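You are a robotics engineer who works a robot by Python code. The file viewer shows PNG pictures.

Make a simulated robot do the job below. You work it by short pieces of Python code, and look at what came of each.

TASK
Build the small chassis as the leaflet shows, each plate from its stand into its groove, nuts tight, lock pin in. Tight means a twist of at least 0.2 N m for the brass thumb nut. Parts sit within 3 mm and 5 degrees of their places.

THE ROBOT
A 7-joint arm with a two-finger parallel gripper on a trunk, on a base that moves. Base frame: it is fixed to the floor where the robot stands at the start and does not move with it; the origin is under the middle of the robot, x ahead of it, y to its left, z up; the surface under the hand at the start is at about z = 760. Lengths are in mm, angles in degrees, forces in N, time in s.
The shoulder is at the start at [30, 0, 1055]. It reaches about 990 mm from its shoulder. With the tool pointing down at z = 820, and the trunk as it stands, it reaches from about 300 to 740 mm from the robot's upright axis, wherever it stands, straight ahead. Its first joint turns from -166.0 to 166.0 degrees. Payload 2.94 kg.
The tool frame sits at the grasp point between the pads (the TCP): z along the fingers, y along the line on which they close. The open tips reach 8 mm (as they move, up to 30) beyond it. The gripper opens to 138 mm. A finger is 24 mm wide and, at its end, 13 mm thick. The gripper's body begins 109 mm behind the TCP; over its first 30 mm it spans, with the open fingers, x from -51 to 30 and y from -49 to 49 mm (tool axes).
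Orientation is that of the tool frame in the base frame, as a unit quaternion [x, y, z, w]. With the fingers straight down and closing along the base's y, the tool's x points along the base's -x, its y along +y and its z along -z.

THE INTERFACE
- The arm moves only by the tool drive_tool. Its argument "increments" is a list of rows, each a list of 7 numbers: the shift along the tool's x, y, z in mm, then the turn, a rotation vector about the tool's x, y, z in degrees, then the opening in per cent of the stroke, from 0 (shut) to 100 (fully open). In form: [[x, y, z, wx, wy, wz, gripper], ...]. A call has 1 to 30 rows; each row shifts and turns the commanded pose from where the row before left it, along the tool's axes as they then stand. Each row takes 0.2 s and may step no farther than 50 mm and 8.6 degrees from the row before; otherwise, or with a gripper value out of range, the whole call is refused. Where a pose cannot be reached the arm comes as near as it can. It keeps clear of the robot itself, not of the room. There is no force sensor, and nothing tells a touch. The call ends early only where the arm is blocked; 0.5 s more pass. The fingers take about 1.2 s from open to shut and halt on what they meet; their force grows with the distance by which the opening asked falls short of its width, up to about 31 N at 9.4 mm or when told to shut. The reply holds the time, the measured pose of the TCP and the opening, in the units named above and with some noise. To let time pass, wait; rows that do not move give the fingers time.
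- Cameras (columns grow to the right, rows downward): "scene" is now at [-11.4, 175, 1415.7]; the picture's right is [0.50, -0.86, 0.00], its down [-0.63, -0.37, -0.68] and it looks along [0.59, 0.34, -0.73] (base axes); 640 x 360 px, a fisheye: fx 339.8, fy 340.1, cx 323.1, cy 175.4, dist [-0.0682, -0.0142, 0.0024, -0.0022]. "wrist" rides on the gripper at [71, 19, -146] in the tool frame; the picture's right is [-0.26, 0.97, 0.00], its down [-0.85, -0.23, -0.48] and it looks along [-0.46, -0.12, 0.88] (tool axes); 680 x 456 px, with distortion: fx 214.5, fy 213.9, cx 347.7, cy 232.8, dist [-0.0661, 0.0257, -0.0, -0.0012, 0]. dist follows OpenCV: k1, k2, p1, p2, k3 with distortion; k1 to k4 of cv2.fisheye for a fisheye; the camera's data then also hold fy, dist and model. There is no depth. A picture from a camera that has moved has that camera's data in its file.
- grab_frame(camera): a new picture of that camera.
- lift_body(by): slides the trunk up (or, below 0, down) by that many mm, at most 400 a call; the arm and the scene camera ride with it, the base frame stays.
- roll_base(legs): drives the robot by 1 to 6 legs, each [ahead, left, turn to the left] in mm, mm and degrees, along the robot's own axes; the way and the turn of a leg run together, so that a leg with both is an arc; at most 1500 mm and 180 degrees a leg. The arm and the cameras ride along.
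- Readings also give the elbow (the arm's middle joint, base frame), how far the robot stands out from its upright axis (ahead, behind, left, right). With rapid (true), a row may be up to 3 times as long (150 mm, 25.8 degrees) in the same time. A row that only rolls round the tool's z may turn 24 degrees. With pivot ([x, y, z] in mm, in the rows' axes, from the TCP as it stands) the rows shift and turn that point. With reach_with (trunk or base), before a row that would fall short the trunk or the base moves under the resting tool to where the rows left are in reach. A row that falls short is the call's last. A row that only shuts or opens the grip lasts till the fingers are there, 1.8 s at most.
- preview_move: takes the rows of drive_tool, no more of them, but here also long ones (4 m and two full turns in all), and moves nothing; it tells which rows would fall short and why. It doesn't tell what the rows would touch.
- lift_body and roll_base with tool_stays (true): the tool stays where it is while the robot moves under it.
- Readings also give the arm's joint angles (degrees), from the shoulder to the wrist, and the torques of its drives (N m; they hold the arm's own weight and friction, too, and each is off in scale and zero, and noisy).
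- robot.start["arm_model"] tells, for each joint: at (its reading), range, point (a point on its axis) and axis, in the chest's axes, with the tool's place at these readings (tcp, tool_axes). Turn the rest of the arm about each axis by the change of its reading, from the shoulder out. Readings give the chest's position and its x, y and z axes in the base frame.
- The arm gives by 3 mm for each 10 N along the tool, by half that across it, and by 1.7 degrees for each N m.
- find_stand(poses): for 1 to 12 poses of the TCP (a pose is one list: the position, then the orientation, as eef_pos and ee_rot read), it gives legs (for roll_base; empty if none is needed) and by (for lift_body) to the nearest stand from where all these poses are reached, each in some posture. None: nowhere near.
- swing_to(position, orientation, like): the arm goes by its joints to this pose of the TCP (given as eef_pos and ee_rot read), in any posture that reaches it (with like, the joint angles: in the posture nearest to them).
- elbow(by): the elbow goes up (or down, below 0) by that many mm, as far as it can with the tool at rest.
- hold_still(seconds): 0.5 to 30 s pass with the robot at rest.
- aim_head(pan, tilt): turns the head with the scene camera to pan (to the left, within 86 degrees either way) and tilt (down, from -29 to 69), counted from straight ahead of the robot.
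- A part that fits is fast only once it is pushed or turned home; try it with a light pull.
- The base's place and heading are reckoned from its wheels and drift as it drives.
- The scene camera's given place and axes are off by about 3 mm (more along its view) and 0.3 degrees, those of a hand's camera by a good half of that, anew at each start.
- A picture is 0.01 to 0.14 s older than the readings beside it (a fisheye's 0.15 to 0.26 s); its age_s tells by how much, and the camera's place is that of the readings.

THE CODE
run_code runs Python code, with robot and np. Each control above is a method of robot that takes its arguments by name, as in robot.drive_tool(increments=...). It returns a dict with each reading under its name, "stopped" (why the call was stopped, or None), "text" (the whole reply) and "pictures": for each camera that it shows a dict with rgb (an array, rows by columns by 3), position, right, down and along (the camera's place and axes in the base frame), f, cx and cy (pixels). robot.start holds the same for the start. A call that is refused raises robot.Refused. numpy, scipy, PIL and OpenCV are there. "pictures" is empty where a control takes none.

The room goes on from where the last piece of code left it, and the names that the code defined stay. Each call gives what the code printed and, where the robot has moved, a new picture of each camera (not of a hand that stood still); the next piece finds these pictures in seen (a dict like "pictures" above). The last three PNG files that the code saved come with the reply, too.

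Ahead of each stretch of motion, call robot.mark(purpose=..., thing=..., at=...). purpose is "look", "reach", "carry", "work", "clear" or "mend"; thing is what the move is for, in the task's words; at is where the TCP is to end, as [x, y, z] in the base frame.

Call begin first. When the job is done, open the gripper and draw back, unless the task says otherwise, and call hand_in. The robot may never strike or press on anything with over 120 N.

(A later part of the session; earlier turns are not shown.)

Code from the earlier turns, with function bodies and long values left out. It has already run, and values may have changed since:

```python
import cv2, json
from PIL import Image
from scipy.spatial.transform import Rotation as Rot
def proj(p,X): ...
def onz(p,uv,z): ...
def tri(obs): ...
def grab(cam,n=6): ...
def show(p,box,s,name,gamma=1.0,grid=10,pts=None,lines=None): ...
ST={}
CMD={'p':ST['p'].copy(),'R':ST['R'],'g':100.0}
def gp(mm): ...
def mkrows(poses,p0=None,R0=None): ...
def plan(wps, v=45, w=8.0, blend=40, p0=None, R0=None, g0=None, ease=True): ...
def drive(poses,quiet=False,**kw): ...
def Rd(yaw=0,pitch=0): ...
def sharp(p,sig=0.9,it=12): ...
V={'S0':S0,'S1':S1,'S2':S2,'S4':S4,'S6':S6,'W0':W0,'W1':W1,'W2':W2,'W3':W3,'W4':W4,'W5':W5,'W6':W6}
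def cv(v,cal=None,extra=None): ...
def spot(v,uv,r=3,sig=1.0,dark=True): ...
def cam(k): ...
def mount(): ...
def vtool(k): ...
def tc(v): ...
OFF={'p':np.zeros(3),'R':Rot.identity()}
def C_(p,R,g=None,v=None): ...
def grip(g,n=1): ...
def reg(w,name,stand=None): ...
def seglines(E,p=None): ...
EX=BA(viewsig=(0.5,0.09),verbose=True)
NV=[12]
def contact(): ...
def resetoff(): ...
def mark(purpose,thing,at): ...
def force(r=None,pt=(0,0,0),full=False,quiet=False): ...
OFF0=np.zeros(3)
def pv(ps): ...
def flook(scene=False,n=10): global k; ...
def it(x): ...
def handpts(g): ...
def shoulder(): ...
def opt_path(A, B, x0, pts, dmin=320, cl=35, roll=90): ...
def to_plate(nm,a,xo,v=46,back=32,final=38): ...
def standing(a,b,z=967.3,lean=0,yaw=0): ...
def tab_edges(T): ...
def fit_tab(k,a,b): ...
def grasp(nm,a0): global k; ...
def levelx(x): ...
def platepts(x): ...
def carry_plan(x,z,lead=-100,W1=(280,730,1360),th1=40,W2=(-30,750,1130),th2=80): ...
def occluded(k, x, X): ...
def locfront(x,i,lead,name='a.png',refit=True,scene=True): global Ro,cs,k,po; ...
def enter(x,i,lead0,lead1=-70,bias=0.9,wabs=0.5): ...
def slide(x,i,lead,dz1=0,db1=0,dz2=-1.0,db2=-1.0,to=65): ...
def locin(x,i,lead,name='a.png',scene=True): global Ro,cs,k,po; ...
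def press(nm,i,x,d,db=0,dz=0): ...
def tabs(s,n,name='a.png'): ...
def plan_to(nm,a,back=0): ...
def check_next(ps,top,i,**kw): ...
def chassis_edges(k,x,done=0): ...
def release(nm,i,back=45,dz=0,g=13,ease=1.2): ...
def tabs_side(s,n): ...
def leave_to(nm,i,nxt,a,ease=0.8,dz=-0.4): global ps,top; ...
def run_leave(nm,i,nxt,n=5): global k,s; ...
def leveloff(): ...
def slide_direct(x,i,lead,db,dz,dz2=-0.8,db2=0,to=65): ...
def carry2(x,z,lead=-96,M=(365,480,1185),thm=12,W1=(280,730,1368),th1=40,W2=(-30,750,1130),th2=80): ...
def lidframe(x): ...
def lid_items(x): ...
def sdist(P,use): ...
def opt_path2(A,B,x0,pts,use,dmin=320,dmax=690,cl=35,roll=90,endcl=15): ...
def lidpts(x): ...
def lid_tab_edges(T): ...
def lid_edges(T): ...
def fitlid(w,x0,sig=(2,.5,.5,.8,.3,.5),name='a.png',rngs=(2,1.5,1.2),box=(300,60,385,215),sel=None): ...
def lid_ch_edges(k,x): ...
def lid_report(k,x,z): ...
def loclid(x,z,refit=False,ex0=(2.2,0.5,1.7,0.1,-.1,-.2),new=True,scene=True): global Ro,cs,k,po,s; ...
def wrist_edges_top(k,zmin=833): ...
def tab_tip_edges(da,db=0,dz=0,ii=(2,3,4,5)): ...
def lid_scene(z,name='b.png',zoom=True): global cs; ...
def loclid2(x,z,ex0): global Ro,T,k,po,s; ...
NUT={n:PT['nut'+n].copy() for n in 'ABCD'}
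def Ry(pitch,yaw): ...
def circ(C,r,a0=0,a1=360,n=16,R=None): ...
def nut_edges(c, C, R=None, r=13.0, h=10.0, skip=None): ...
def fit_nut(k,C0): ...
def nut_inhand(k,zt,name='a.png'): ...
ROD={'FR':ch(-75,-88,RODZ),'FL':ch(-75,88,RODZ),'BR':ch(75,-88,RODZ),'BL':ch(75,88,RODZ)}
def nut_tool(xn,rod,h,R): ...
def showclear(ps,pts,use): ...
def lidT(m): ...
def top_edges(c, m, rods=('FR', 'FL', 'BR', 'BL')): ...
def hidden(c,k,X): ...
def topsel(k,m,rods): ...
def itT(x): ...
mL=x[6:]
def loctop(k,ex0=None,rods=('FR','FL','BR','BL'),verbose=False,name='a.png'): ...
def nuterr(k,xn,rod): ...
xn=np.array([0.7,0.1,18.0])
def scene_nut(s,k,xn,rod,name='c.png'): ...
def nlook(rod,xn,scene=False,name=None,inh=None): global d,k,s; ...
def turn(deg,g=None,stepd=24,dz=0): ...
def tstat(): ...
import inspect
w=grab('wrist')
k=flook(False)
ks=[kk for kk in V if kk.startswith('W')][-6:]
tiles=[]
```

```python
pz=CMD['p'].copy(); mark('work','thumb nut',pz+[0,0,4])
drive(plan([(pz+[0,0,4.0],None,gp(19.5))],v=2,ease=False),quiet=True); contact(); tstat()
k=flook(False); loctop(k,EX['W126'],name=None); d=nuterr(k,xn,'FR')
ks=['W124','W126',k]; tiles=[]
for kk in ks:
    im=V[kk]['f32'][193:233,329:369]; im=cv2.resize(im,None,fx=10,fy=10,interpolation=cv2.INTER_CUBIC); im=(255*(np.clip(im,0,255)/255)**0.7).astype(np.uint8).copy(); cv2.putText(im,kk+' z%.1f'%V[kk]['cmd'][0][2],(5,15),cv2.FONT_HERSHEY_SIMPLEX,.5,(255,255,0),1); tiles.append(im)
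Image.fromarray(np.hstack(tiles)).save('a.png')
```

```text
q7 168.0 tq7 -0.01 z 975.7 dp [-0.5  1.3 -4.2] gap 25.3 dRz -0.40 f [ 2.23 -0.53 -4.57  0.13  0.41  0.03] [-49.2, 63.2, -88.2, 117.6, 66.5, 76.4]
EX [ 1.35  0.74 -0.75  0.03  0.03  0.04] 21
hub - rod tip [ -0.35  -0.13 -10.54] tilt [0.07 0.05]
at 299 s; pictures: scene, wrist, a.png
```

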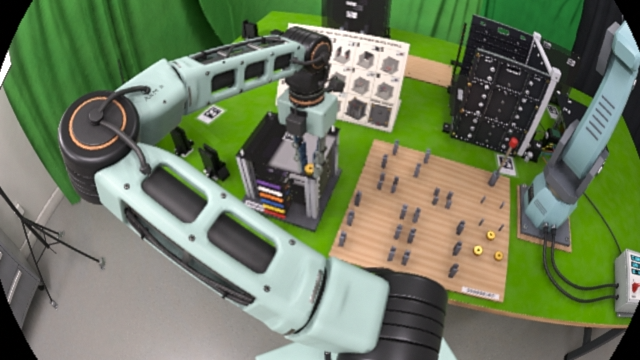

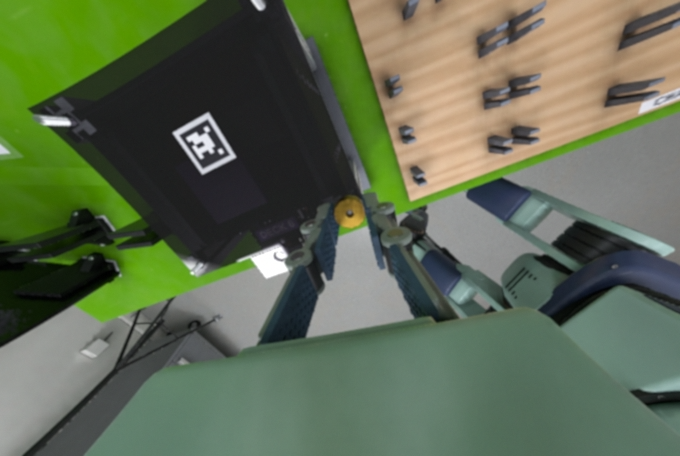

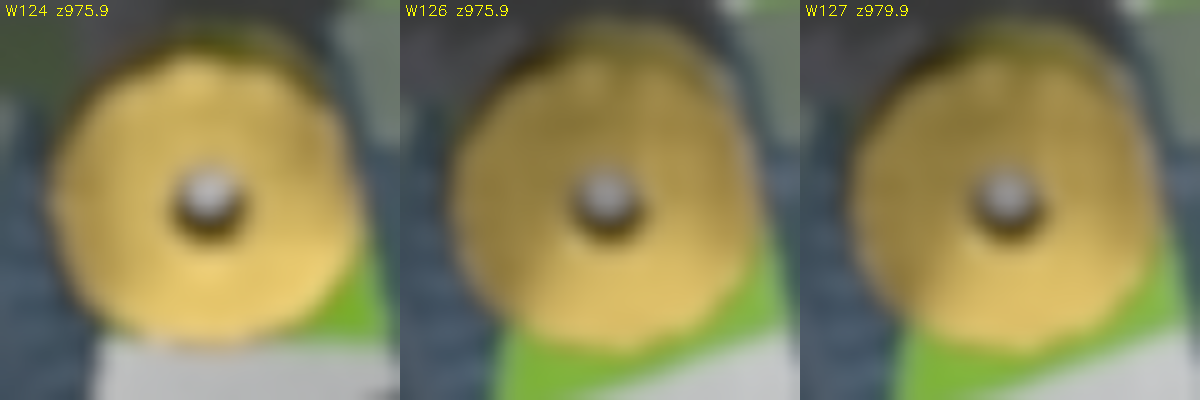

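```python
mark('work','thumb nut',pz+[0,0,0.5])
R=CMD['R']; p1=pz+[0,0,0.8]
ps=[(p1,R,gp(19.5)),(p1,R,gp(35))]+[(p1,R*Rot.from_euler('z',-24*(j+1),degrees=True),gp(35)) for j in range(15)]
print(pv(ps))
drive(ps,quiet=True); tstat()
k=flook(False); loctop(k,np.zeros(6),name='a.png'); p,R=vtool(k); print('axis - rod',p+R.apply([0,0,20])-ROD['FR']); x2=nut_inhand(k,xn[2],'b.png')
```

```text
OK
q7 -147.2 tq7 -0.06 z 975.5 dp [ 0.5 -0.5 -1.2] gap 34.6 dRz 0.28 f [-1.27 -0.9   0.93  0.26 -0.36 -0.02] [-6.4, 21.1, -19.9, 117.4, 10.1, 43.1]
EX [ 0.21  0.36 -0.81  0.07 -0.05  0.01] 21
axis - rod [-0.02 -0.49  0.5 ]
hole in hand [-2.22 -0.6  18.7 ] [349.52 216.53]
at 303 s; pictures: scene, wrist, a.png, b.png
```

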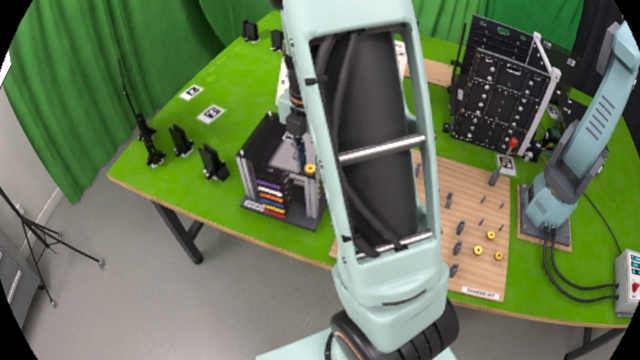

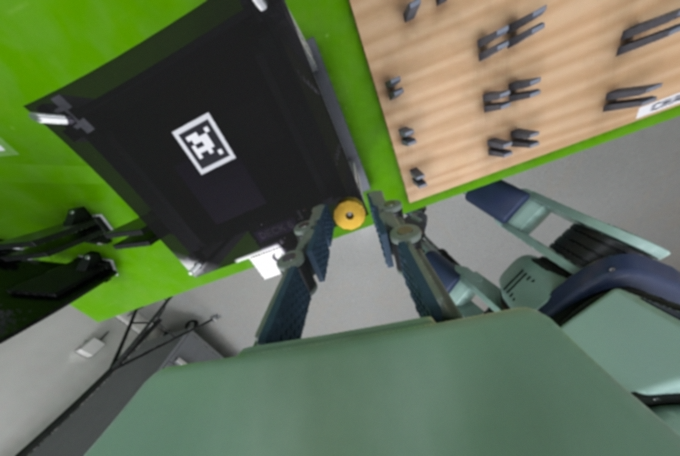

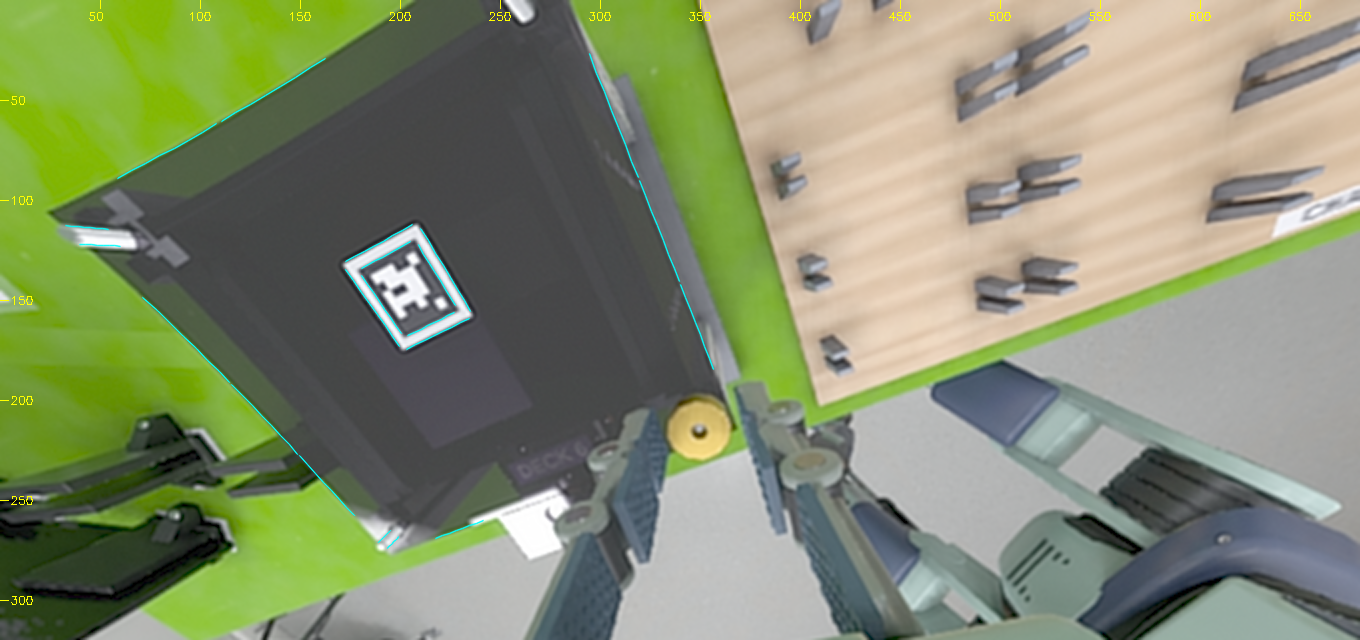

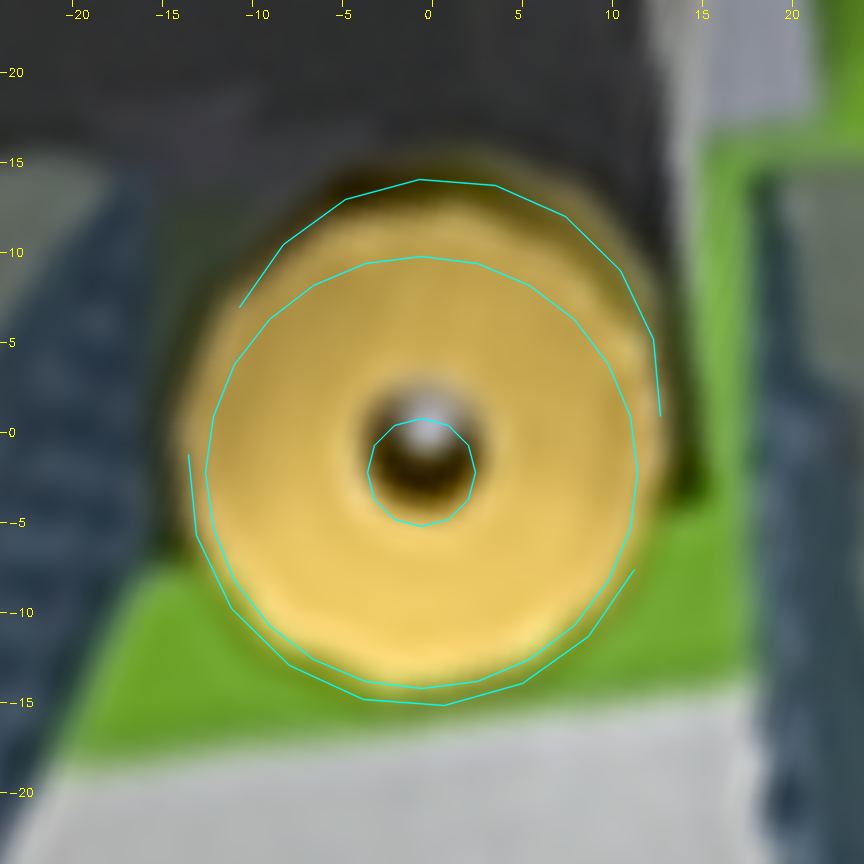

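```python
mark('work','thumb nut',CMD['p'])
grip(gp(19.5)); tstat()
tot=384
for i in range(8):
    drive(turn(48,gp(19.5),24),quiet=True); contact(); tq=tstat(); tot+=48
    if abs(tq)>0.17 or ST['r']['joint angles'][6]>122: break
print(tot)
```

```text
t 303.8 p [333.44 616.25 975.5 ] dp [ 0.66 -0.09 -1.19] dR [-0.21  0.   -0.06] gap 25.1 q [-6.5, 21.1, -20.0, 117.4, 10.1, 43.1, -146.8] tq [0.45, -13.05, -1.62, -5.25, -0.02, 0.05, -0.03] chest [-10.0, 331.5, 1155.6]
q7 -146.8 tq7 -0.03 z 975.5 dp [ 0.7 -0.1 -1.2] gap 25.1 dRz -0.06 f [ 0.13  0.65  1.28 -0.2  -0.09  0.01] [-6.5, 21.1, -20.0, 117.4, 10.1, 43.1]
q7 -104.4 tq7 -0.01 z 975.4 dp [ 0.7 -0.2 -1.3] gap 25.1 dRz -0.02 f [-2.98  1.05  0.64  0.32 -0.82  0.02] [-15.0, 22.6, -30.4, 117.3, 16.3, 44.1]
q7 -62.6 tq7 -0.03 z 975.3 dp [ 0.6 -0.3 -1.4] gap 25.1 dRz -0.09 f [1.59 0.68 0.12 0.42 0.05 0.01] [-24.0, 25.1, -41.4, 117.7, 23.5, 45.2]
q7 -21.2 tq7 0.00 z 975.2 dp [ 0.5 -0.2 -1.5] gap 25.1 dRz -0.51 f [ 2.19  0.02  0.92  0.22 -0.02  0.05] [-32.7, 29.2, -52.7, 117.7, 31.6, 47.8]
q7 18.8 tq7 -0.07 z 975.1 dp [ 0.7 -0.2 -1.6] gap 25.1 dRz -0.48 f [-0.19 -0.61  1.    0.21 -0.3  -0.04] [-39.3, 35.6, -63.0, 117.4, 41.0, 52.7]
q7 59.1 tq7 0.02 z 975.0 dp [ 0.6 -0.1 -1.7] gap 25.1 dRz -0.23 f [ 1.79 -0.28 -2.83  0.69 -0.29  0.06] [-44.9, 43.6, -72.8, 117.6, 50.5, 58.8]
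q7 101.6 tq7 -0.01 z 975.1 dp [ 0.6 -0.1 -1.6] gap 25.1 dRz -0.34 f [ 0.17 -0.89 -1.22  0.44 -0.78  0.03] [-47.7, 52.1, -80.3, 117.5, 58.2, 66.1]
q7 145.4 tq7 -0.01 z 975.0 dp [ 0.8 -0.2 -1.7] gap 25.1 dRz -0.55 f [-0.97  0.85 -1.97  0.47 -1.1   0.03] [-48.6, 59.7, -85.7, 117.5, 64.3, 73.3]
720
at 310 s; pictures: scene, wrist
```

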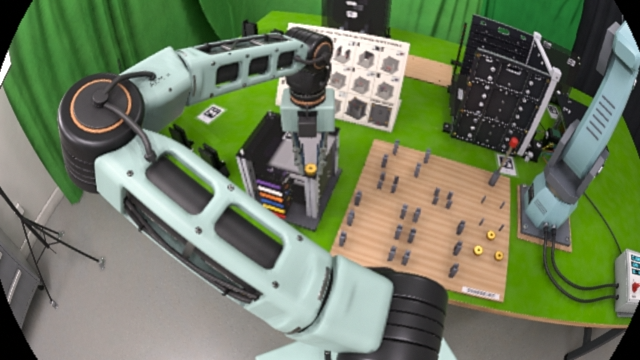

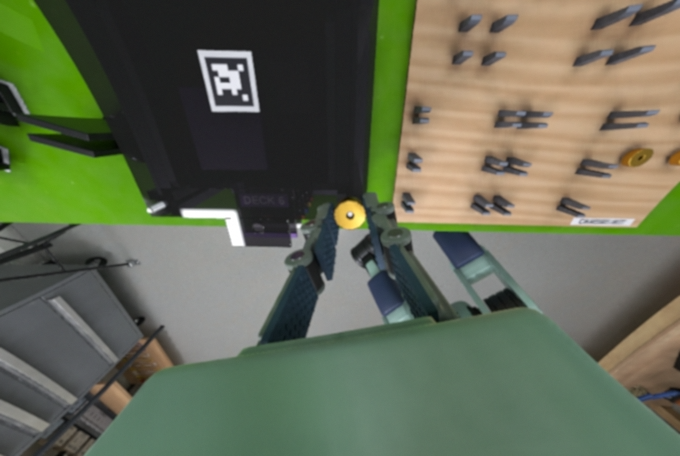

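```python
def windback(deg=384,dz=0,op=35):
    R=CMD['R']; p=CMD['p'].copy(); p1=p+[0,0,dz]; n=int(np.ceil(deg/24-1e-9))
    ps=[(p,R,gp(op))]+([(p1,R,gp(op))] if dz else [])+[(p1,R*Rot.from_euler('z',-deg*(j+1)/n,degrees=True),gp(op)) for j in range(n)]
    drive(ps,quiet=True); tstat()
def screw(g=19.5,stage=72,lim=0.17,qmax=168):
    tot=0
    while True:
        room=(qmax-ST['r']['joint angles'][6])/0.93
        if room<8: return tot,False
        a=min(stage,room); drive(turn(a,gp(g),24),quiet=True); contact(); tq=tstat(); tot+=a
        if abs(tq+0.02)>lim: return tot,True
mark('work','thumb nut',CMD['p'])
a,done=screw(); tot+=a; print(tot,done)
if not done:
    windback(384); grip(gp(19.5))
    a,done=screw(); tot+=a; print(tot,done)
```

```text
q7 168.4 tq7 0.02 z 975.0 dp [ 0.7 -0.2 -1.7] gap 25.1 dRz -0.45 f [-0.43  1.1  -0.88  0.5  -0.95  0.06] [-48.9, 62.8, -87.8, 117.5, 66.4, 76.0]
744.3010752688172 False
q7 -167.9 tq7 -0.06 z 974.9 dp [ 0.2  2.6 -1.8] gap 34.5 dRz 0.09 f [ 0.23  1.02 -0.57 -0.47 -0.13 -0.02] [-2.0, 20.5, -14.7, 117.4, 7.1, 42.8]
t 315.5 p [332.98 618.86 974.9 ] dp [ 0.21  2.52 -1.79] dR [-0.17 -0.25 -0.02] gap 26.7 q [-2.1, 20.5, -14.7, 117.4, 7.2, 42.8, -167.9] tq [0.12, -13.62, -1.33, -6.2, -0.07, -0.01, 0.02] chest [-11.0, 331.9, 1156.1]
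q7 -103.6 tq7 -0.02 z 975.0 dp [ 0.9  0.9 -1.7] gap 26.7 dRz -0.60 f [ 0.2  -0.77  0.48  0.34 -0.76  0.03] [-15.6, 22.6, -30.9, 117.6, 16.4, 43.7]
q7 -41.7 tq7 -0.03 z 974.8 dp [ 0.5  0.8 -1.9] gap 26.7 dRz -0.03 f [ 3.32  0.83 -7.9  -0.07  0.84  0.01] [-28.7, 27.0, -47.3, 117.6, 27.3, 46.5]
q7 19.0 tq7 -0.02 z 974.8 dp [ 0.4  1.3 -1.9] gap 26.7 dRz -0.18 f [-0.18 -1.36 -3.38  0.2   0.08  0.02] [-40.0, 35.7, -63.6, 117.4, 40.9, 52.8]
q7 80.3 tq7 -0.08 z 974.6 dp [ 0.7  1.5 -2.1] gap 26.7 dRz -0.36 f [ 2.33 -0.26 -2.02  0.22  0.33 -0.03] [-46.5, 48.0, -76.9, 117.5, 54.7, 62.6]
q7 145.7 tq7 0.02 z 974.5 dp [ 1.1  1.2 -2.2] gap 26.7 dRz -0.25 f [ 0.02 -0.63 -0.25  0.17 -0.9   0.06] [-48.8, 59.6, -85.7, 117.5, 64.2, 73.0]
q7 167.9 tq7 -0.02 z 974.5 dp [ 1.2  1.1 -2.2] gap 26.7 dRz -0.35 f [ 2.5  -1.26 -0.67  0.55 -0.11  0.02] [-48.8, 63.6, -88.2, 117.4, 67.1, 76.8]
1128.279569892473 False
at 322 s; pictures: scene, wrist
```

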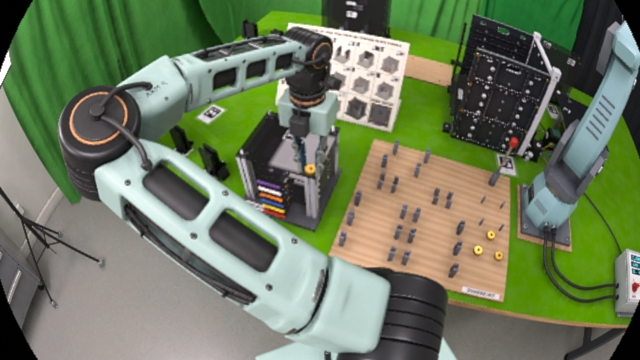

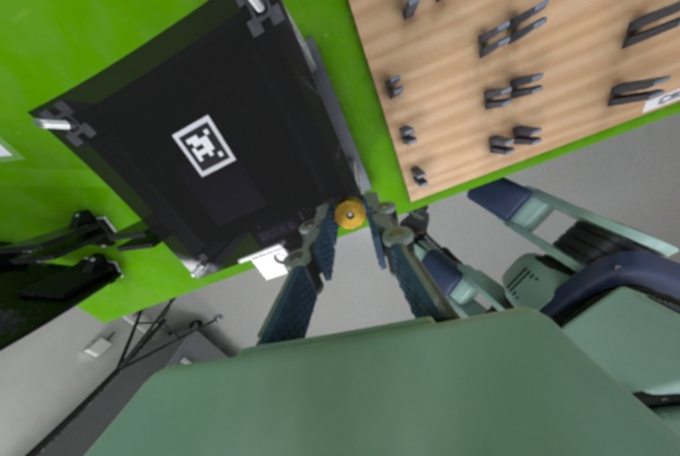

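```python
k=flook(False); loctop(k,EX['W126'],name=None); d=nuterr(k,xn,'FR')
def tiles_(ks,name='a.png'):
    tiles=[]
    for kk in ks:
        im=V[kk]['f32'][193:233,329:369]; im=cv2.resize(im,None,fx=10,fy=10,interpolation=cv2.INTER_CUBIC); im=(255*(np.clip(im,0,255)/255)**0.7).astype(np.uint8).copy(); cv2.putText(im,kk+' z%.1f'%V[kk]['cmd'][0][2],(5,15),cv2.FONT_HERSHEY_SIMPLEX,.5,(255,255,0),1); tiles.append(im)
    Image.fromarray(np.hstack(tiles)).save(name)
tiles_(['W124','W126','W128',k])
sc=grab('scene',10); show(sharp(sc,.9,8) if False else sc,(280,140,340,200),14,'b.png',0.7,10)
```

```text
EX [-0.18  0.88 -0.7  -0.05  0.02 -0.03] 21
hub - rod tip [  0.98  -0.16 -12.14] tilt [ 0.3  -0.13]
at 322 s; pictures: a.png, b.png
```

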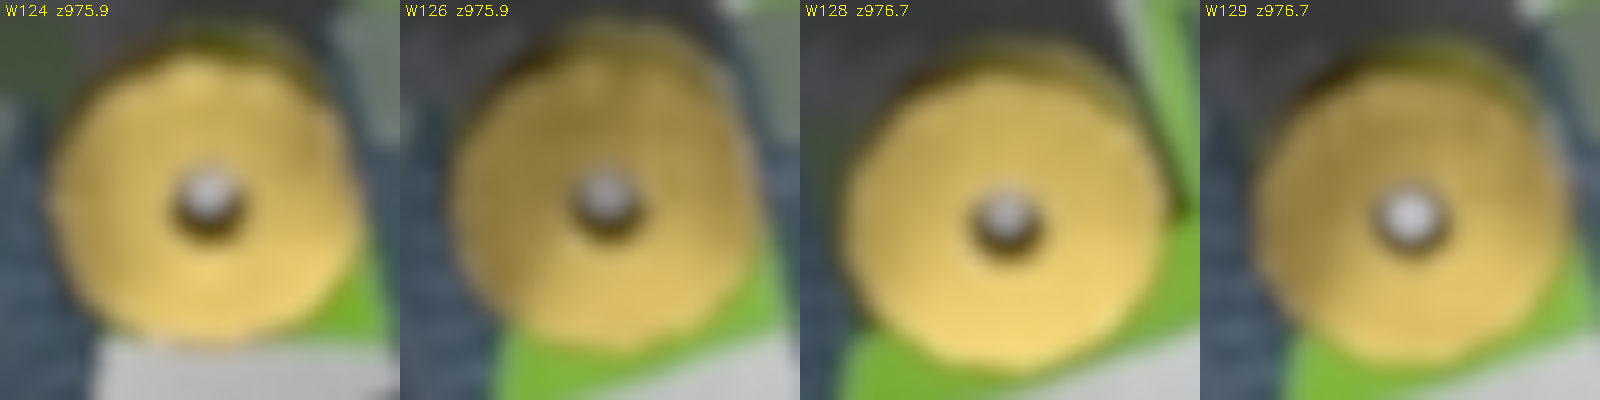

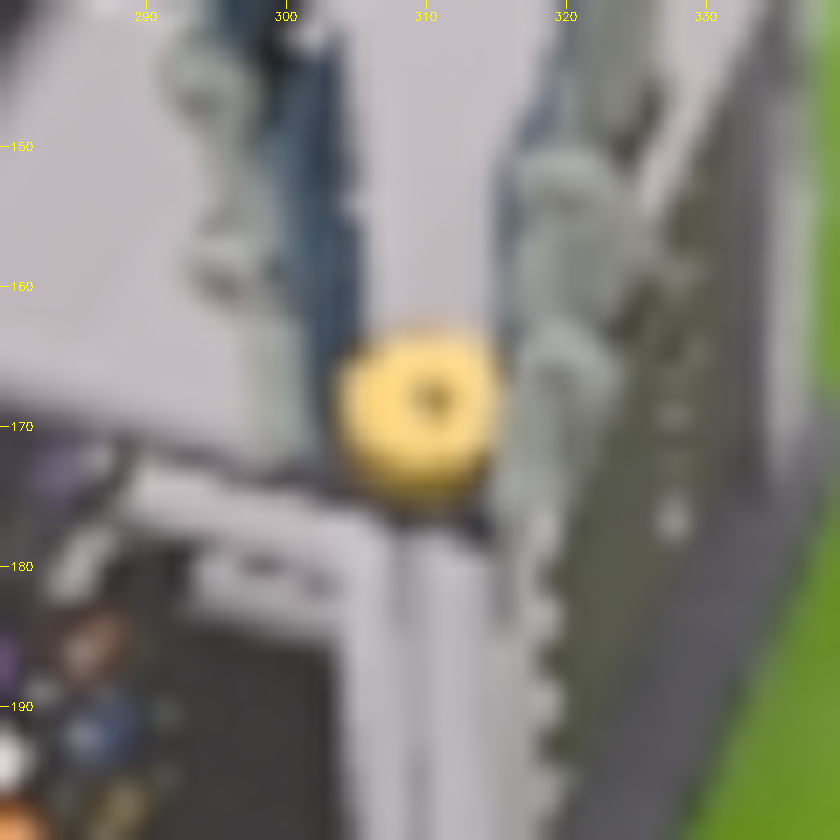

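```python
mark('work','thumb nut',CMD['p'])
windback(384,dz=0); grip(gp(19.5))
a,done=screw(); tot+=a; print(tot,done)
```

```text
q7 -167.9 tq7 -0.08 z 975.9 dp [ 1.5  0.4 -0.8] gap 35.2 dRz -0.16 f [-1.44 -0.59  1.22 -0.02 -0.55 -0.04] [-1.8, 20.5, -14.6, 117.5, 7.2, 42.7]
t 327.6 p [334.05 617.24 975.8 ] dp [ 1.28  0.9  -0.89] dR [-0.21 -0.02 -0.16] gap 25.3 q [-1.8, 20.5, -14.5, 117.5, 7.2, 42.7, -167.9] tq [1.35, -13.33, -1.74, -6.09, -0.21, 0.13, -0.1] chest [-10.8, 331.7, 1155.3]
q7 -104.4 tq7 -0.02 z 975.1 dp [ 1.   0.5 -1.6] gap 25.3 dRz -0.11 f [-2.89  1.16  0.46  0.28 -0.77  0.03] [-15.7, 22.9, -31.1, 117.4, 16.8, 44.1]
q7 -41.6 tq7 0.02 z 974.9 dp [ 1.5  0.6 -1.8] gap 25.3 dRz -0.15 f [ 3.33  2.36 -3.43 -0.28  0.38  0.06] [-28.6, 27.3, -47.2, 117.3, 27.4, 46.8]
q7 18.4 tq7 -0.01 z 975.1 dp [ 0.1  0.7 -1.6] gap 24.9 dRz -0.42 f [ 1.79  0.02 -3.49  0.46 -0.31  0.04] [-40.0, 36.1, -64.0, 117.6, 41.9, 52.9]
q7 80.3 tq7 -0.06 z 975.1 dp [-0.3  0.5 -1.6] gap 24.9 dRz -0.14 f [ 0.55  0.22 -1.53 -0.04 -0.33 -0.02] [-46.3, 47.9, -76.5, 117.5, 54.5, 62.4]
q7 144.7 tq7 0.14 z 974.5 dp [ 0.8  0.6 -2.2] gap 26.8 dRz -0.05 f [-3.3  -0.22  1.07  0.93 -1.15  0.17] [-48.7, 60.3, -86.1, 117.8, 65.1, 73.7]
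q7 169.0 tq7 -0.21 z 974.3 dp [ 0.8  1.  -2.4] gap 25.3 dRz -0.56 f [-2.77  1.31  2.09  0.29 -0.67 -0.17] [-49.1, 63.6, -88.3, 117.7, 67.2, 76.6]
1513.3333333333333 True
at 334 s; pictures: scene, wrist
```

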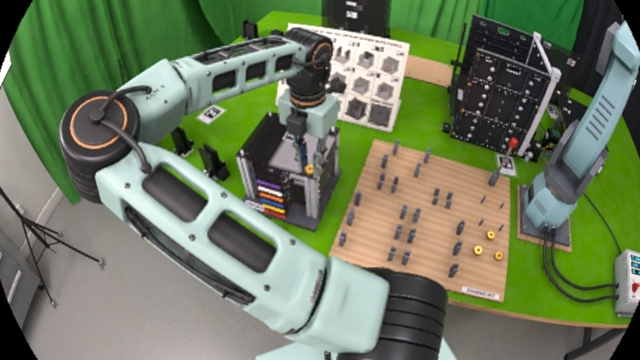

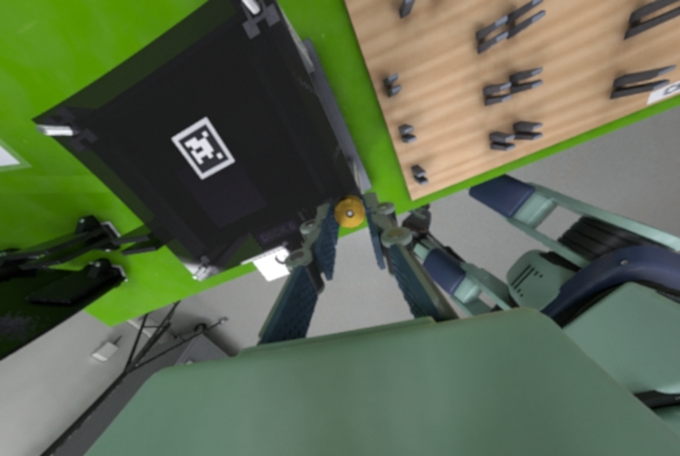

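```python
print(pv(turn(10,0,5)))
print(robot.preview_move(increments=mkrows(turn(10,0,5)))['text'])
k=flook(False); tiles_(['W128','W129',k])
tq=[robot.grab_frame(camera='wrist').get('joint torques') for i in range(3)]; print(tq)
print([ (j['range']) for j in robot.start['arm_model']['joints']] if 'joints' in robot.start['arm_model'] else robot.start['arm_model'])
```

```text
OK
every row is in reach
[None, None, None]
{'at': [-30.98, 8.05, 16.29, 108.72, -2.48, 63.56, 48.21], 'range': [[-164.0, 164.0], [-84.0, 118.0], [-147.0, 147.0], [2.0, 147.0], [-164.0, 164.0], [-115.0, 115.0], [-172.0, 172.0]], 'point': [[30.0, 0.0, -140.0], [30.0, 0.0, 0.0], [43.0, 7.8, 106.9], [96.2, 50.9, 351.9], [174.2, 136.1, 332.6], [316.2, 295.0, 226.7], [316.1, 295.1, 156.7]], 'axis': [[0.0, 0.0, -1.0], [-0.5147, 0.8573, 0.0], [0.1201, 0.0721, 0.9901], [-0.7322, 0.68, 0.0393], [0.5964, 0.668, -0.4451], [-0.7457, 0.6662, 0.0006], [-0.0002, 0.0006, -1.0]], 'slides': [False, False, False, False, False, False, False], 'tcp': [316.1, 295.2, -45.3], 'tool_axes': [[-1.0, -0.0001, 0.0002], [-0.0001, 1.0, 0.0006], [-0.0002, 0.0006, -1.0]]}
at 334 s; pictures: scene, wrist, a.png
```

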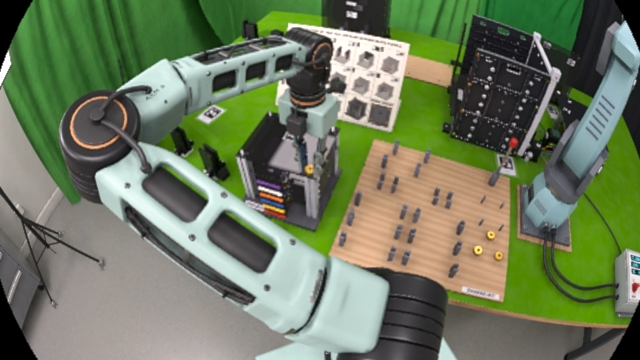

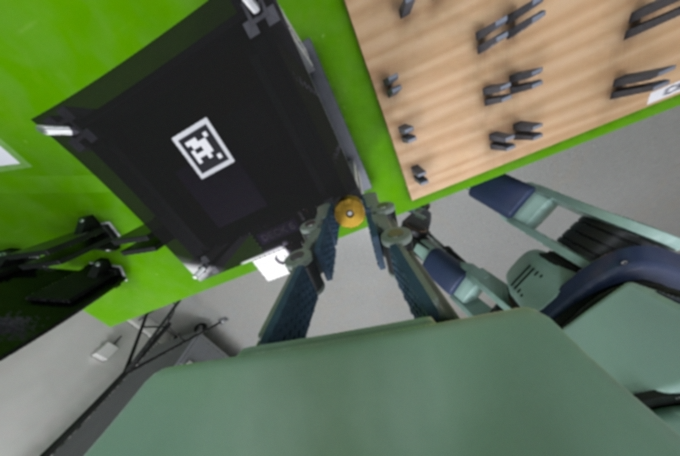

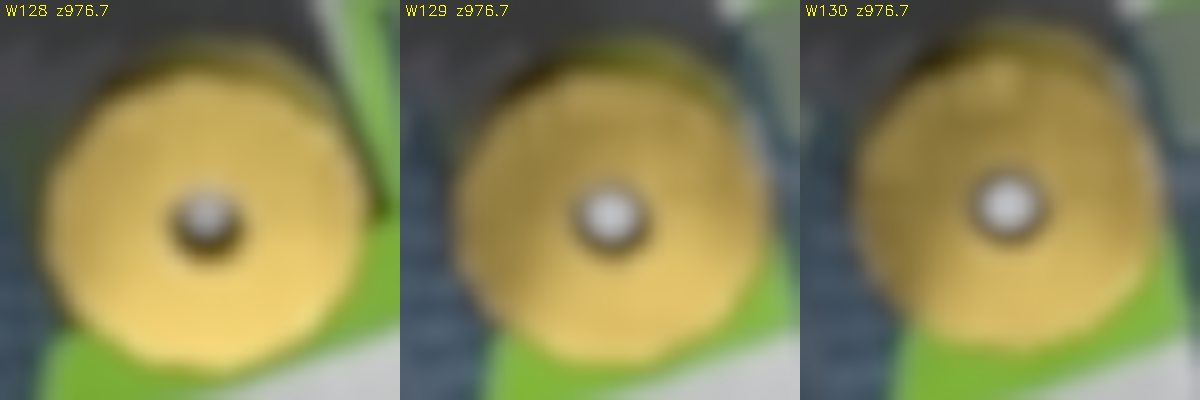

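```python
mark('work','thumb nut',CMD['p'])
drive([(CMD['p'].copy(),CMD['R'],0.0)]+turn(8,0,4),quiet=True); contact(); tstat()
```

```text
q7 172.0 tq7 0.34 z 974.4 dp [ 0.9  1.1 -2.3] gap 25.3 dRz 0.55 f [-2.05  0.55  1.95  0.21 -0.44  0.38] [-48.4, 76.7, -96.4, 117.5, 75.4, 89.4]
at 335 s; pictures: scene, wrist
```

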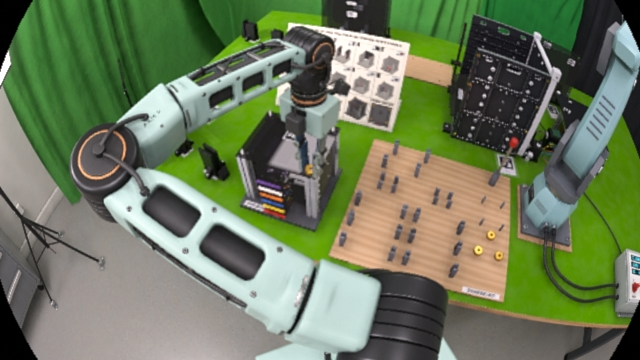

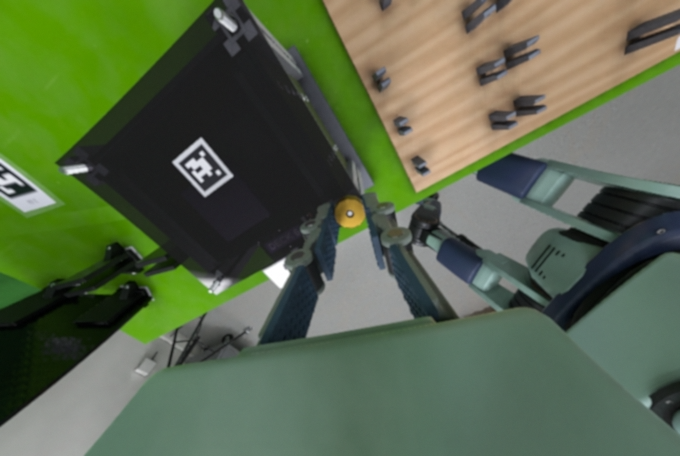

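```python
def yawof(R):
    x=R.apply([-1,0,0]); return np.degrees(np.arctan2(x[1],x[0]))
print(yawof(CMD['R']), OFF0, OFF)
Y0=yawof(CMD['R'])-360 if yawof(CMD['R'])>0 else yawof(CMD['R'])
resetoff()
def trip_to_nut(nut,y0,y1,lift=32,via=None):
    p0=CMD['p'].copy(); n=NUT[nut]
    f=lambda s: Rd(y0+(y1-y0)*s)
    mid=np.r_[(p0[:2]+n[:2])/2,0]; mid[2]=p0[2]+lift-20 if via is None else 0
    if via is not None: mid=np.array(via,float)
    return plan([(p0+[0,0,lift],f(.08),gp(35)),C_(mid,f(.5),gp(35)),C_([n[0],n[1],890],f(.92),gp(34)),C_([n[0],n[1],843],f(1),gp(34),25)],v=45,w=8.4,blend=[15,60,30])
ps=trip_to_nut('A',Y0,10)
print(Y0,len(ps),pv(ps)); showclear(ps,handpts(gp(35)),[0,2,3,4,5])
```

```text
167.86526223440353 [0. 0. 0.] {'p': array([-1.06,  0.67, -1.89]), 'R': Rotation.from_matrix(array([[ 1.,  0., -0.],
                            [-0.,  1.,  0.],
                            [ 0., -0.,  1.]]))}
-192.13473776559647 26 OK
[333, 616, 985] [0, 446, 304, 536, 144] | [333, 616, 1000] [15, 458, 309, 546, 159] | [334, 605, 1007] [22, 461, 304, 547, 166] | [337, 585, 1006] [21, 453, 297, 540, 165] | [340, 564, 1004] [22, 441, 292, 527, 163] | [343, 543, 1002] [34, 423, 289, 507, 161] | [346, 521, 1000] [53, 406, 288, 480, 159] | [349, 500, 998] [75, 386, 289, 455, 157] | [352, 479, 996] [97, 368, 292, 430, 155] | [356, 458, 994] [121, 351, 297, 408, 153] | [359, 437, 992] [145, 333, 304, 386, 151] | [362, 416, 989] [170, 314, 312, 367, 148] | [365, 395, 984] [187, 296, 321, 348, 143] | [368, 374, 977] [194, 278, 328, 331, 136] | [371, 353, 970] [200, 262, 333, 316, 129] | [374, 332, 960] [207, 246, 340, 301, 119] | [377, 310, 951] [218, 232, 342, 289, 110] | [380, 289, 942] [233, 220, 344, 278, 101] | [383, 268, 932] [251, 209, 347, 264, 91] | [386, 247, 923] [272,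 200, 352, 242, 82] | [389, 226, 913] [297, 192, 359, 221, 72] | [392, 205, 904] [324, 187, 367, 202, 63] | [395, 185, 894] [353, 185, 376, 185, 53] | [396, 175, 877] [374, 187, 382, 174, 36] | [396, 173, 855] [383, 180, 383, 170, 14] | [396, 173, 843] [379, 177, 384, 169, 2]
at 335 s; pictures: scene, wrist
```

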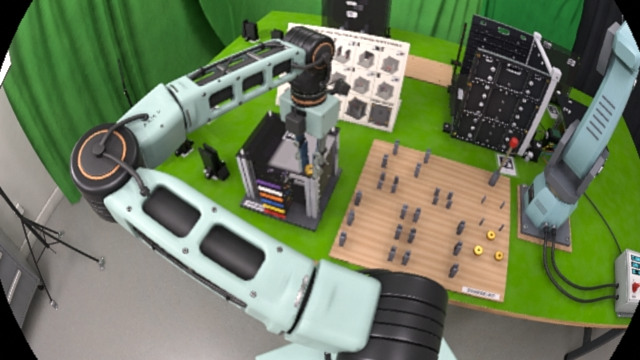

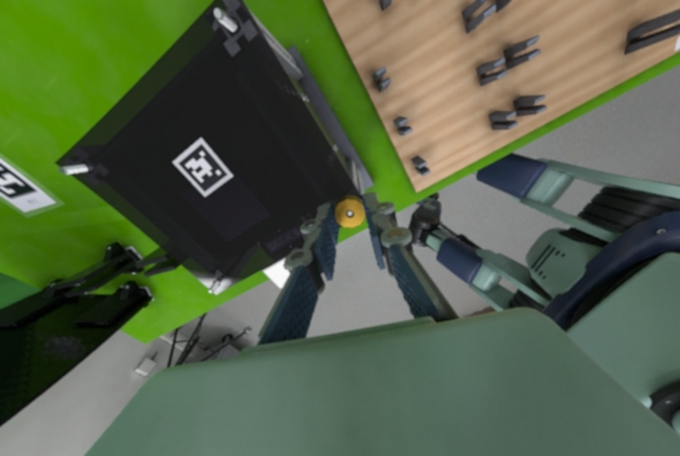

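```python
mark('clear','thumb nut',CMD['p']+[0,0,25])
drive([(CMD['p'].copy(),CMD['R'],gp(35))]+ps[:2],quiet=True) if False else None
mark('reach','thumb nut',[NUT['A'][0],NUT['A'][1],801.5])
drive([(CMD['p'].copy(),CMD['R'],gp(35))]+ps)
k=flook(True); s='S%d'%(NV[0]-1)
def nutfind(k,nut,name='a.png'):
    c=V[k]; uv0=proj(c,np.r_[NUT[nut][:2],783.2]); uv=spot(c,uv0,r=6,sig=1.8); h=onz(c,uv,783.2)
    u,v=int(uv0[0]),int(uv0[1]); show(c,(u-50,v-40,u+50,v+40),8,name,0.7,10,pts=[uv,uv0])
    p,R=vtool(k); print('nut',h,'tool',p,'nut - tool axis',(h-(p+R.apply([0,0,1])*(p[2]-h[2])))[:2],'cmd',CMD['p']); return h
h=nutfind(k,'A')
```

```text
t 341.0 p [396.7  173.15 841.5 ] dp [ 0.25 -0.22 -1.5 ] dR [-0.14  0.33  0.34] gap 33.4 q [36.0, 50.9, -48.0, 116.9, 59.9, 41.5, -83.7] tq [-0.13, -15.99, -5.81, -3.21, 0.01, 0.09, -0.08] chest [-8.6, 331.4, 1155.0]
nut [389.39 173.47 783.2 ] tool [397.08 173.39 842.94] nut - tool axis [-7.52  0.15] cmd [396.45 173.37 843.  ]
at 341 s; pictures: scene, wrist, a.png
```

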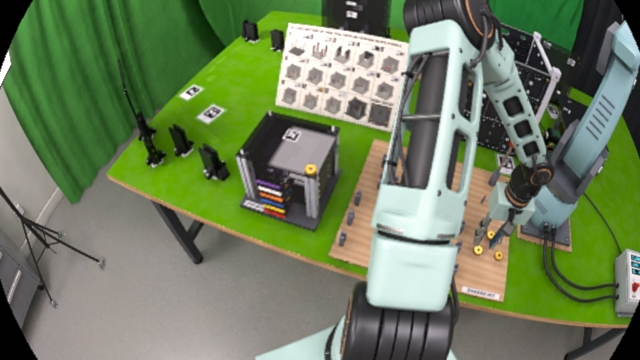

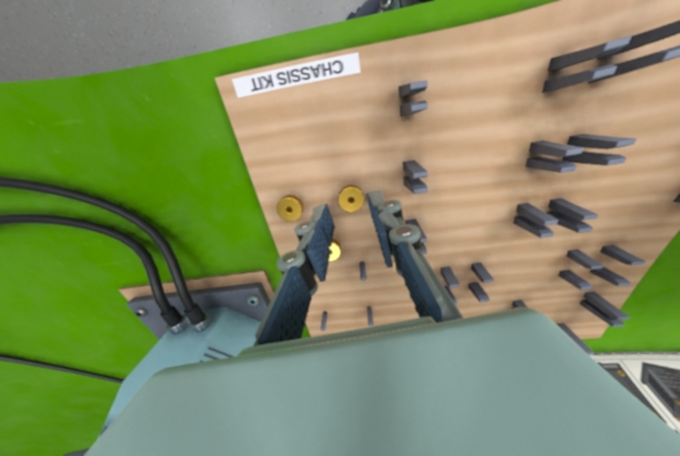

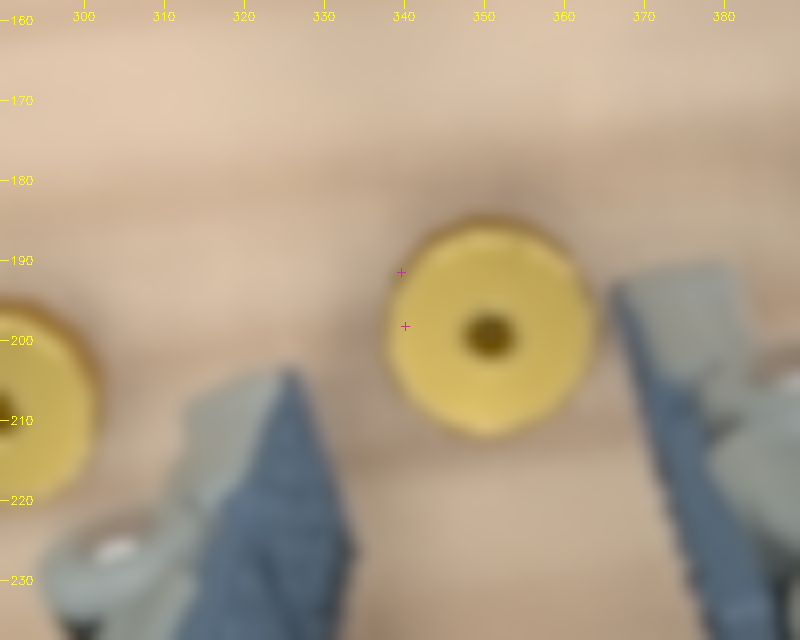

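```python
c=V[k]; uv=spot(c,(350.6,199.5),r=3,sig=1.8); h=onz(c,uv,783.2); uvC=spot(c,(289.5,209.5),r=3,sig=1.8); hC=onz(c,uvC,783.2); print(uv,h,uvC,hC)
p,R=vtool(k); print(p, R.apply([0,0,1])*57.3, ST['p'])
S=V[s]; pts=np.array([proj(S,np.r_[NUT[n][:2],784]) for n in 'ABC']); print(pts)
show(S,(460,215,520,275),14,'a.png',0.7,10,pts=np.vstack([pts,proj(S,h),proj(S,hC)]))
```

```text
[350.62 199.57] [398.52 183.74 783.2 ] [288.73 209.28] [404.6  119.08 783.2 ]
[397.08 173.39 842.94] [ -0.16  -0.06 -57.3 ] [396.7  173.15 841.5 ]
[[481.   252.58]
 [494.08 237.68]
 [501.59 258.43]]
at 341 s; pictures: a.png
```

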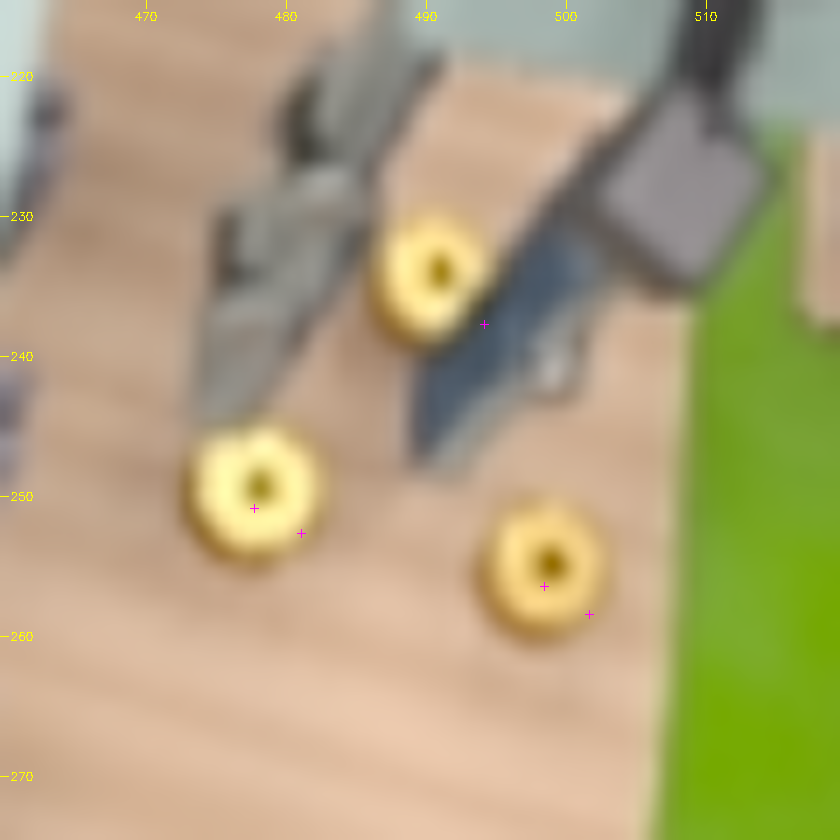

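```python
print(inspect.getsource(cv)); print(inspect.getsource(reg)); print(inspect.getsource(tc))
c=cam(k); h=onz(c,uv,783.2); hC=onz(c,uvC,783.2); print('wrist cal',h,hC)
S=cam(s); us=[spot(S,u,r=2,sig=0.9) for u in [(478.2,249.4),(491,234),(499,254.8)]]; hs=[onz(S,u,783.7) for u in us]; print(np.array(hs), EX[s])
print('pred',[proj(S,np.r_[NUT[n][:2],784]) for n in 'ABC'],us)
print('tri A',tri([(c,uv),(S,us[0])]) if False else '')
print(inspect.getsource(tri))
```

```text
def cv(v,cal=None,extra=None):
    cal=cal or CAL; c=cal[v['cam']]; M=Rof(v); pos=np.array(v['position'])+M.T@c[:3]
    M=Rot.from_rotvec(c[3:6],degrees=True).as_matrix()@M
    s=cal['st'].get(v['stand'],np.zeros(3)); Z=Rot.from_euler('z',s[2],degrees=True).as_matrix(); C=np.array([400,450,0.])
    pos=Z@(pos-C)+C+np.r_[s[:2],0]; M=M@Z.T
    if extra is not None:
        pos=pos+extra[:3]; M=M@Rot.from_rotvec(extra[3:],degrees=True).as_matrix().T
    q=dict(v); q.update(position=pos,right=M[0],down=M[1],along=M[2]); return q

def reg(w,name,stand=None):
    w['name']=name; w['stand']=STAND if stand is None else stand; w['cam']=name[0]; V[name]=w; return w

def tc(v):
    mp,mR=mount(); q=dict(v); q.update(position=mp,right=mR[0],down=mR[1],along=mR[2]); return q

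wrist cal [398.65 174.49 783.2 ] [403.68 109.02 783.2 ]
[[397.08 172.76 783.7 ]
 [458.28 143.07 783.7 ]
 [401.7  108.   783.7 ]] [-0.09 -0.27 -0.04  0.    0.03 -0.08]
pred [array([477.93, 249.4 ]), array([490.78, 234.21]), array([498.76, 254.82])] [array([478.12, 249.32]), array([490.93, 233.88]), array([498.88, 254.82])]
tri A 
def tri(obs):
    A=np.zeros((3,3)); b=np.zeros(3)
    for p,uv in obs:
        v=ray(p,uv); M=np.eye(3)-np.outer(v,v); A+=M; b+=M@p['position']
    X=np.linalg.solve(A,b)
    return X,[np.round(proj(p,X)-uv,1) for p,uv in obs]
at 341 s; pictures: none, as the robot has not moved
```

```python
def nutfind(k,nut,name='a.png'):
    c=cam(k); uv0=proj(c,np.r_[NUT[nut][:2],783.2]); uv=spot(c,uv0,r=6,sig=1.8); h=onz(c,uv,783.2)
    u,v=int(uv0[0]),int(uv0[1]); show(c,(u-50,v-40,u+50,v+40),8,name,0.7,10,pts=[uv,uv0])
    p,R=vtool(k); e=(h-(p+R.apply([0,0,1])*(p[2]-h[2])))[:2]; print('nut',h,'tool',p,'nut - tool axis',e,'cmd',CMD['p']); return e
pg=np.r_[CMD['p'][:2]+[1.2,0.9],802.0]; mark('reach','thumb nut',pg)
drive(plan([(pg,None,gp(34))],v=16),quiet=False)
k=flook(False); e=nutfind(k,'A'); force()
```

```text
t 342.2 p [398.82 174.51 800.3 ] dp [ 1.18  0.24 -1.7 ] dR [-0.03  0.34  0.11] gap 33.4 q [38.8, 55.4, -43.5, 115.6, 65.4, 38.4, -87.2] tq [0.4, -16.79, -5.75, -2.57, 0.06, -0.06, -0.08] chest [-8.6, 331.6, 1155.0]
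nut [397.43 175.35 783.2 ] tool [397.7  175.55 801.18] nut - tool axis [-0.21 -0.2 ] cmd [397.65 174.27 802.  ]
force on tool (chassis axes) [-0.   0.2  1.7] moment [-0.04  0.12 -0.01] dtq [ 0.31  0.18  0.27  0.24  0.13 -0.05 -0.04]
at 342 s; pictures: scene, wrist, a.png
```

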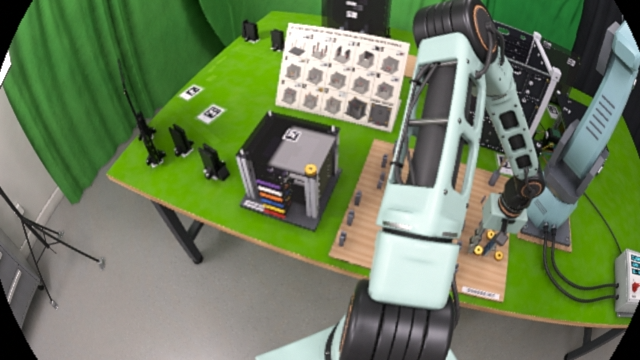

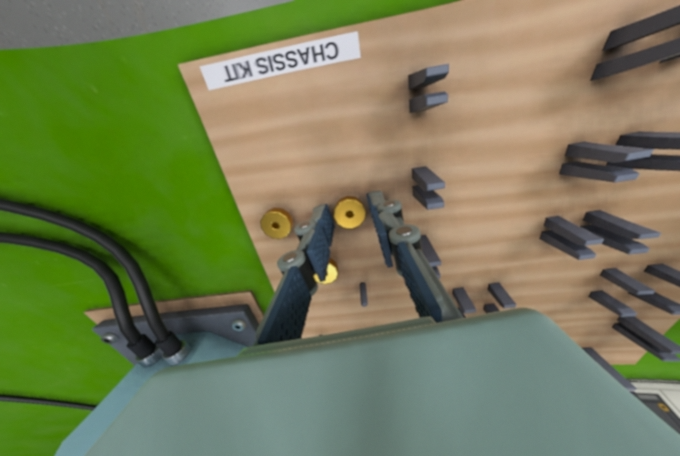

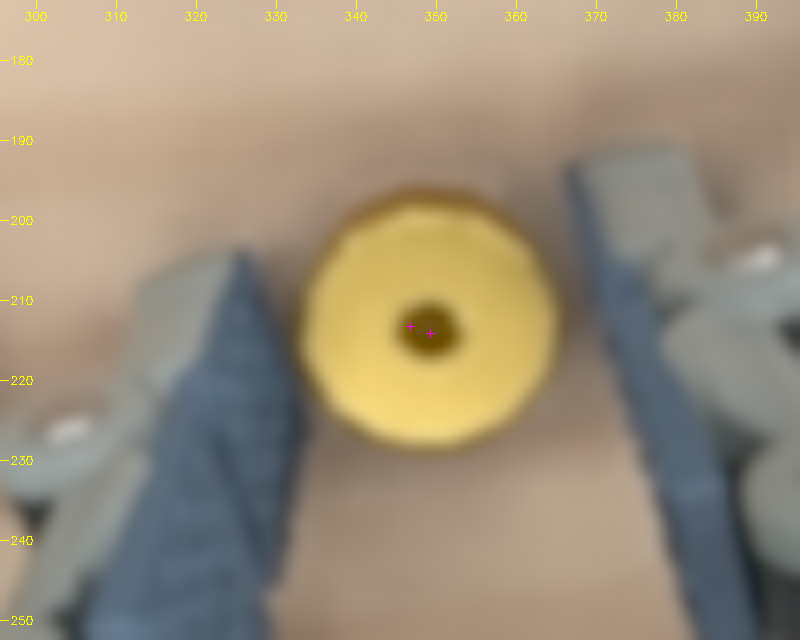

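```python
mark('reach','thumb nut',CMD['p']); grip(0)
k=flook(False); p,R=vtool(k); zt=p[2]-784.2+0.7; print('zt',zt); xn=nut_inhand(k,round(zt,1),'b.png'); print(xn)
def fakecam(k,p,R):
    mp,mR=mount(); q=dict(V[k]); M=mR@R.as_matrix().T; q.update(position=p+R.apply(mp),right=M[0],down=M[1],along=M[2]); return q
ims=[]
for rod in ['BL','FL','BR']:
    az=np.degrees(np.arctan2(ROD[rod][1]-329,ROD[rod][0]+11)); row=[]
    for hh in (47,4):
        R=Rd(az+160); c=fakecam(k,nut_tool(xn,rod,hh,R),R); E=top_edges(c,mL,('FR','FL','BR','BL'))
        show(c,(0,0,680,456),1,'t.png',1,0,lines=seglines([(c,)+e for e in E]),pts=[proj(c,ROD[r]) for r in ROD]); row.append(np.array(Image.open('t.png')))
    ims.append(np.hstack(row)); print(rod,az)
Image.fromarray(np.vstack(ims)).save('a.png')
```

```text
t 342.7 p [398.82 174.51 800.3 ] dp [ 1.18  0.24 -1.7 ] dR [-0.03  0.34  0.11] gap 26.6 q [38.8, 55.4, -43.5, 115.6, 65.4, 38.3, -87.2] tq [-0.19, -16.14, -5.69, -2.72, -0.04, 0.02, -0.05] chest [-8.7, 331.6, 1155.0]
zt 17.589251894726043
hole in hand [-0.07 -0.07 18.3 ] [349.48 214.32]
[-0.07 -0.07 17.6 ]
BL 44.63806850500411
FL 54.45244421434361
BR 31.197051449992408
at 343 s; pictures: scene, wrist, b.png, t.png, a.png
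```

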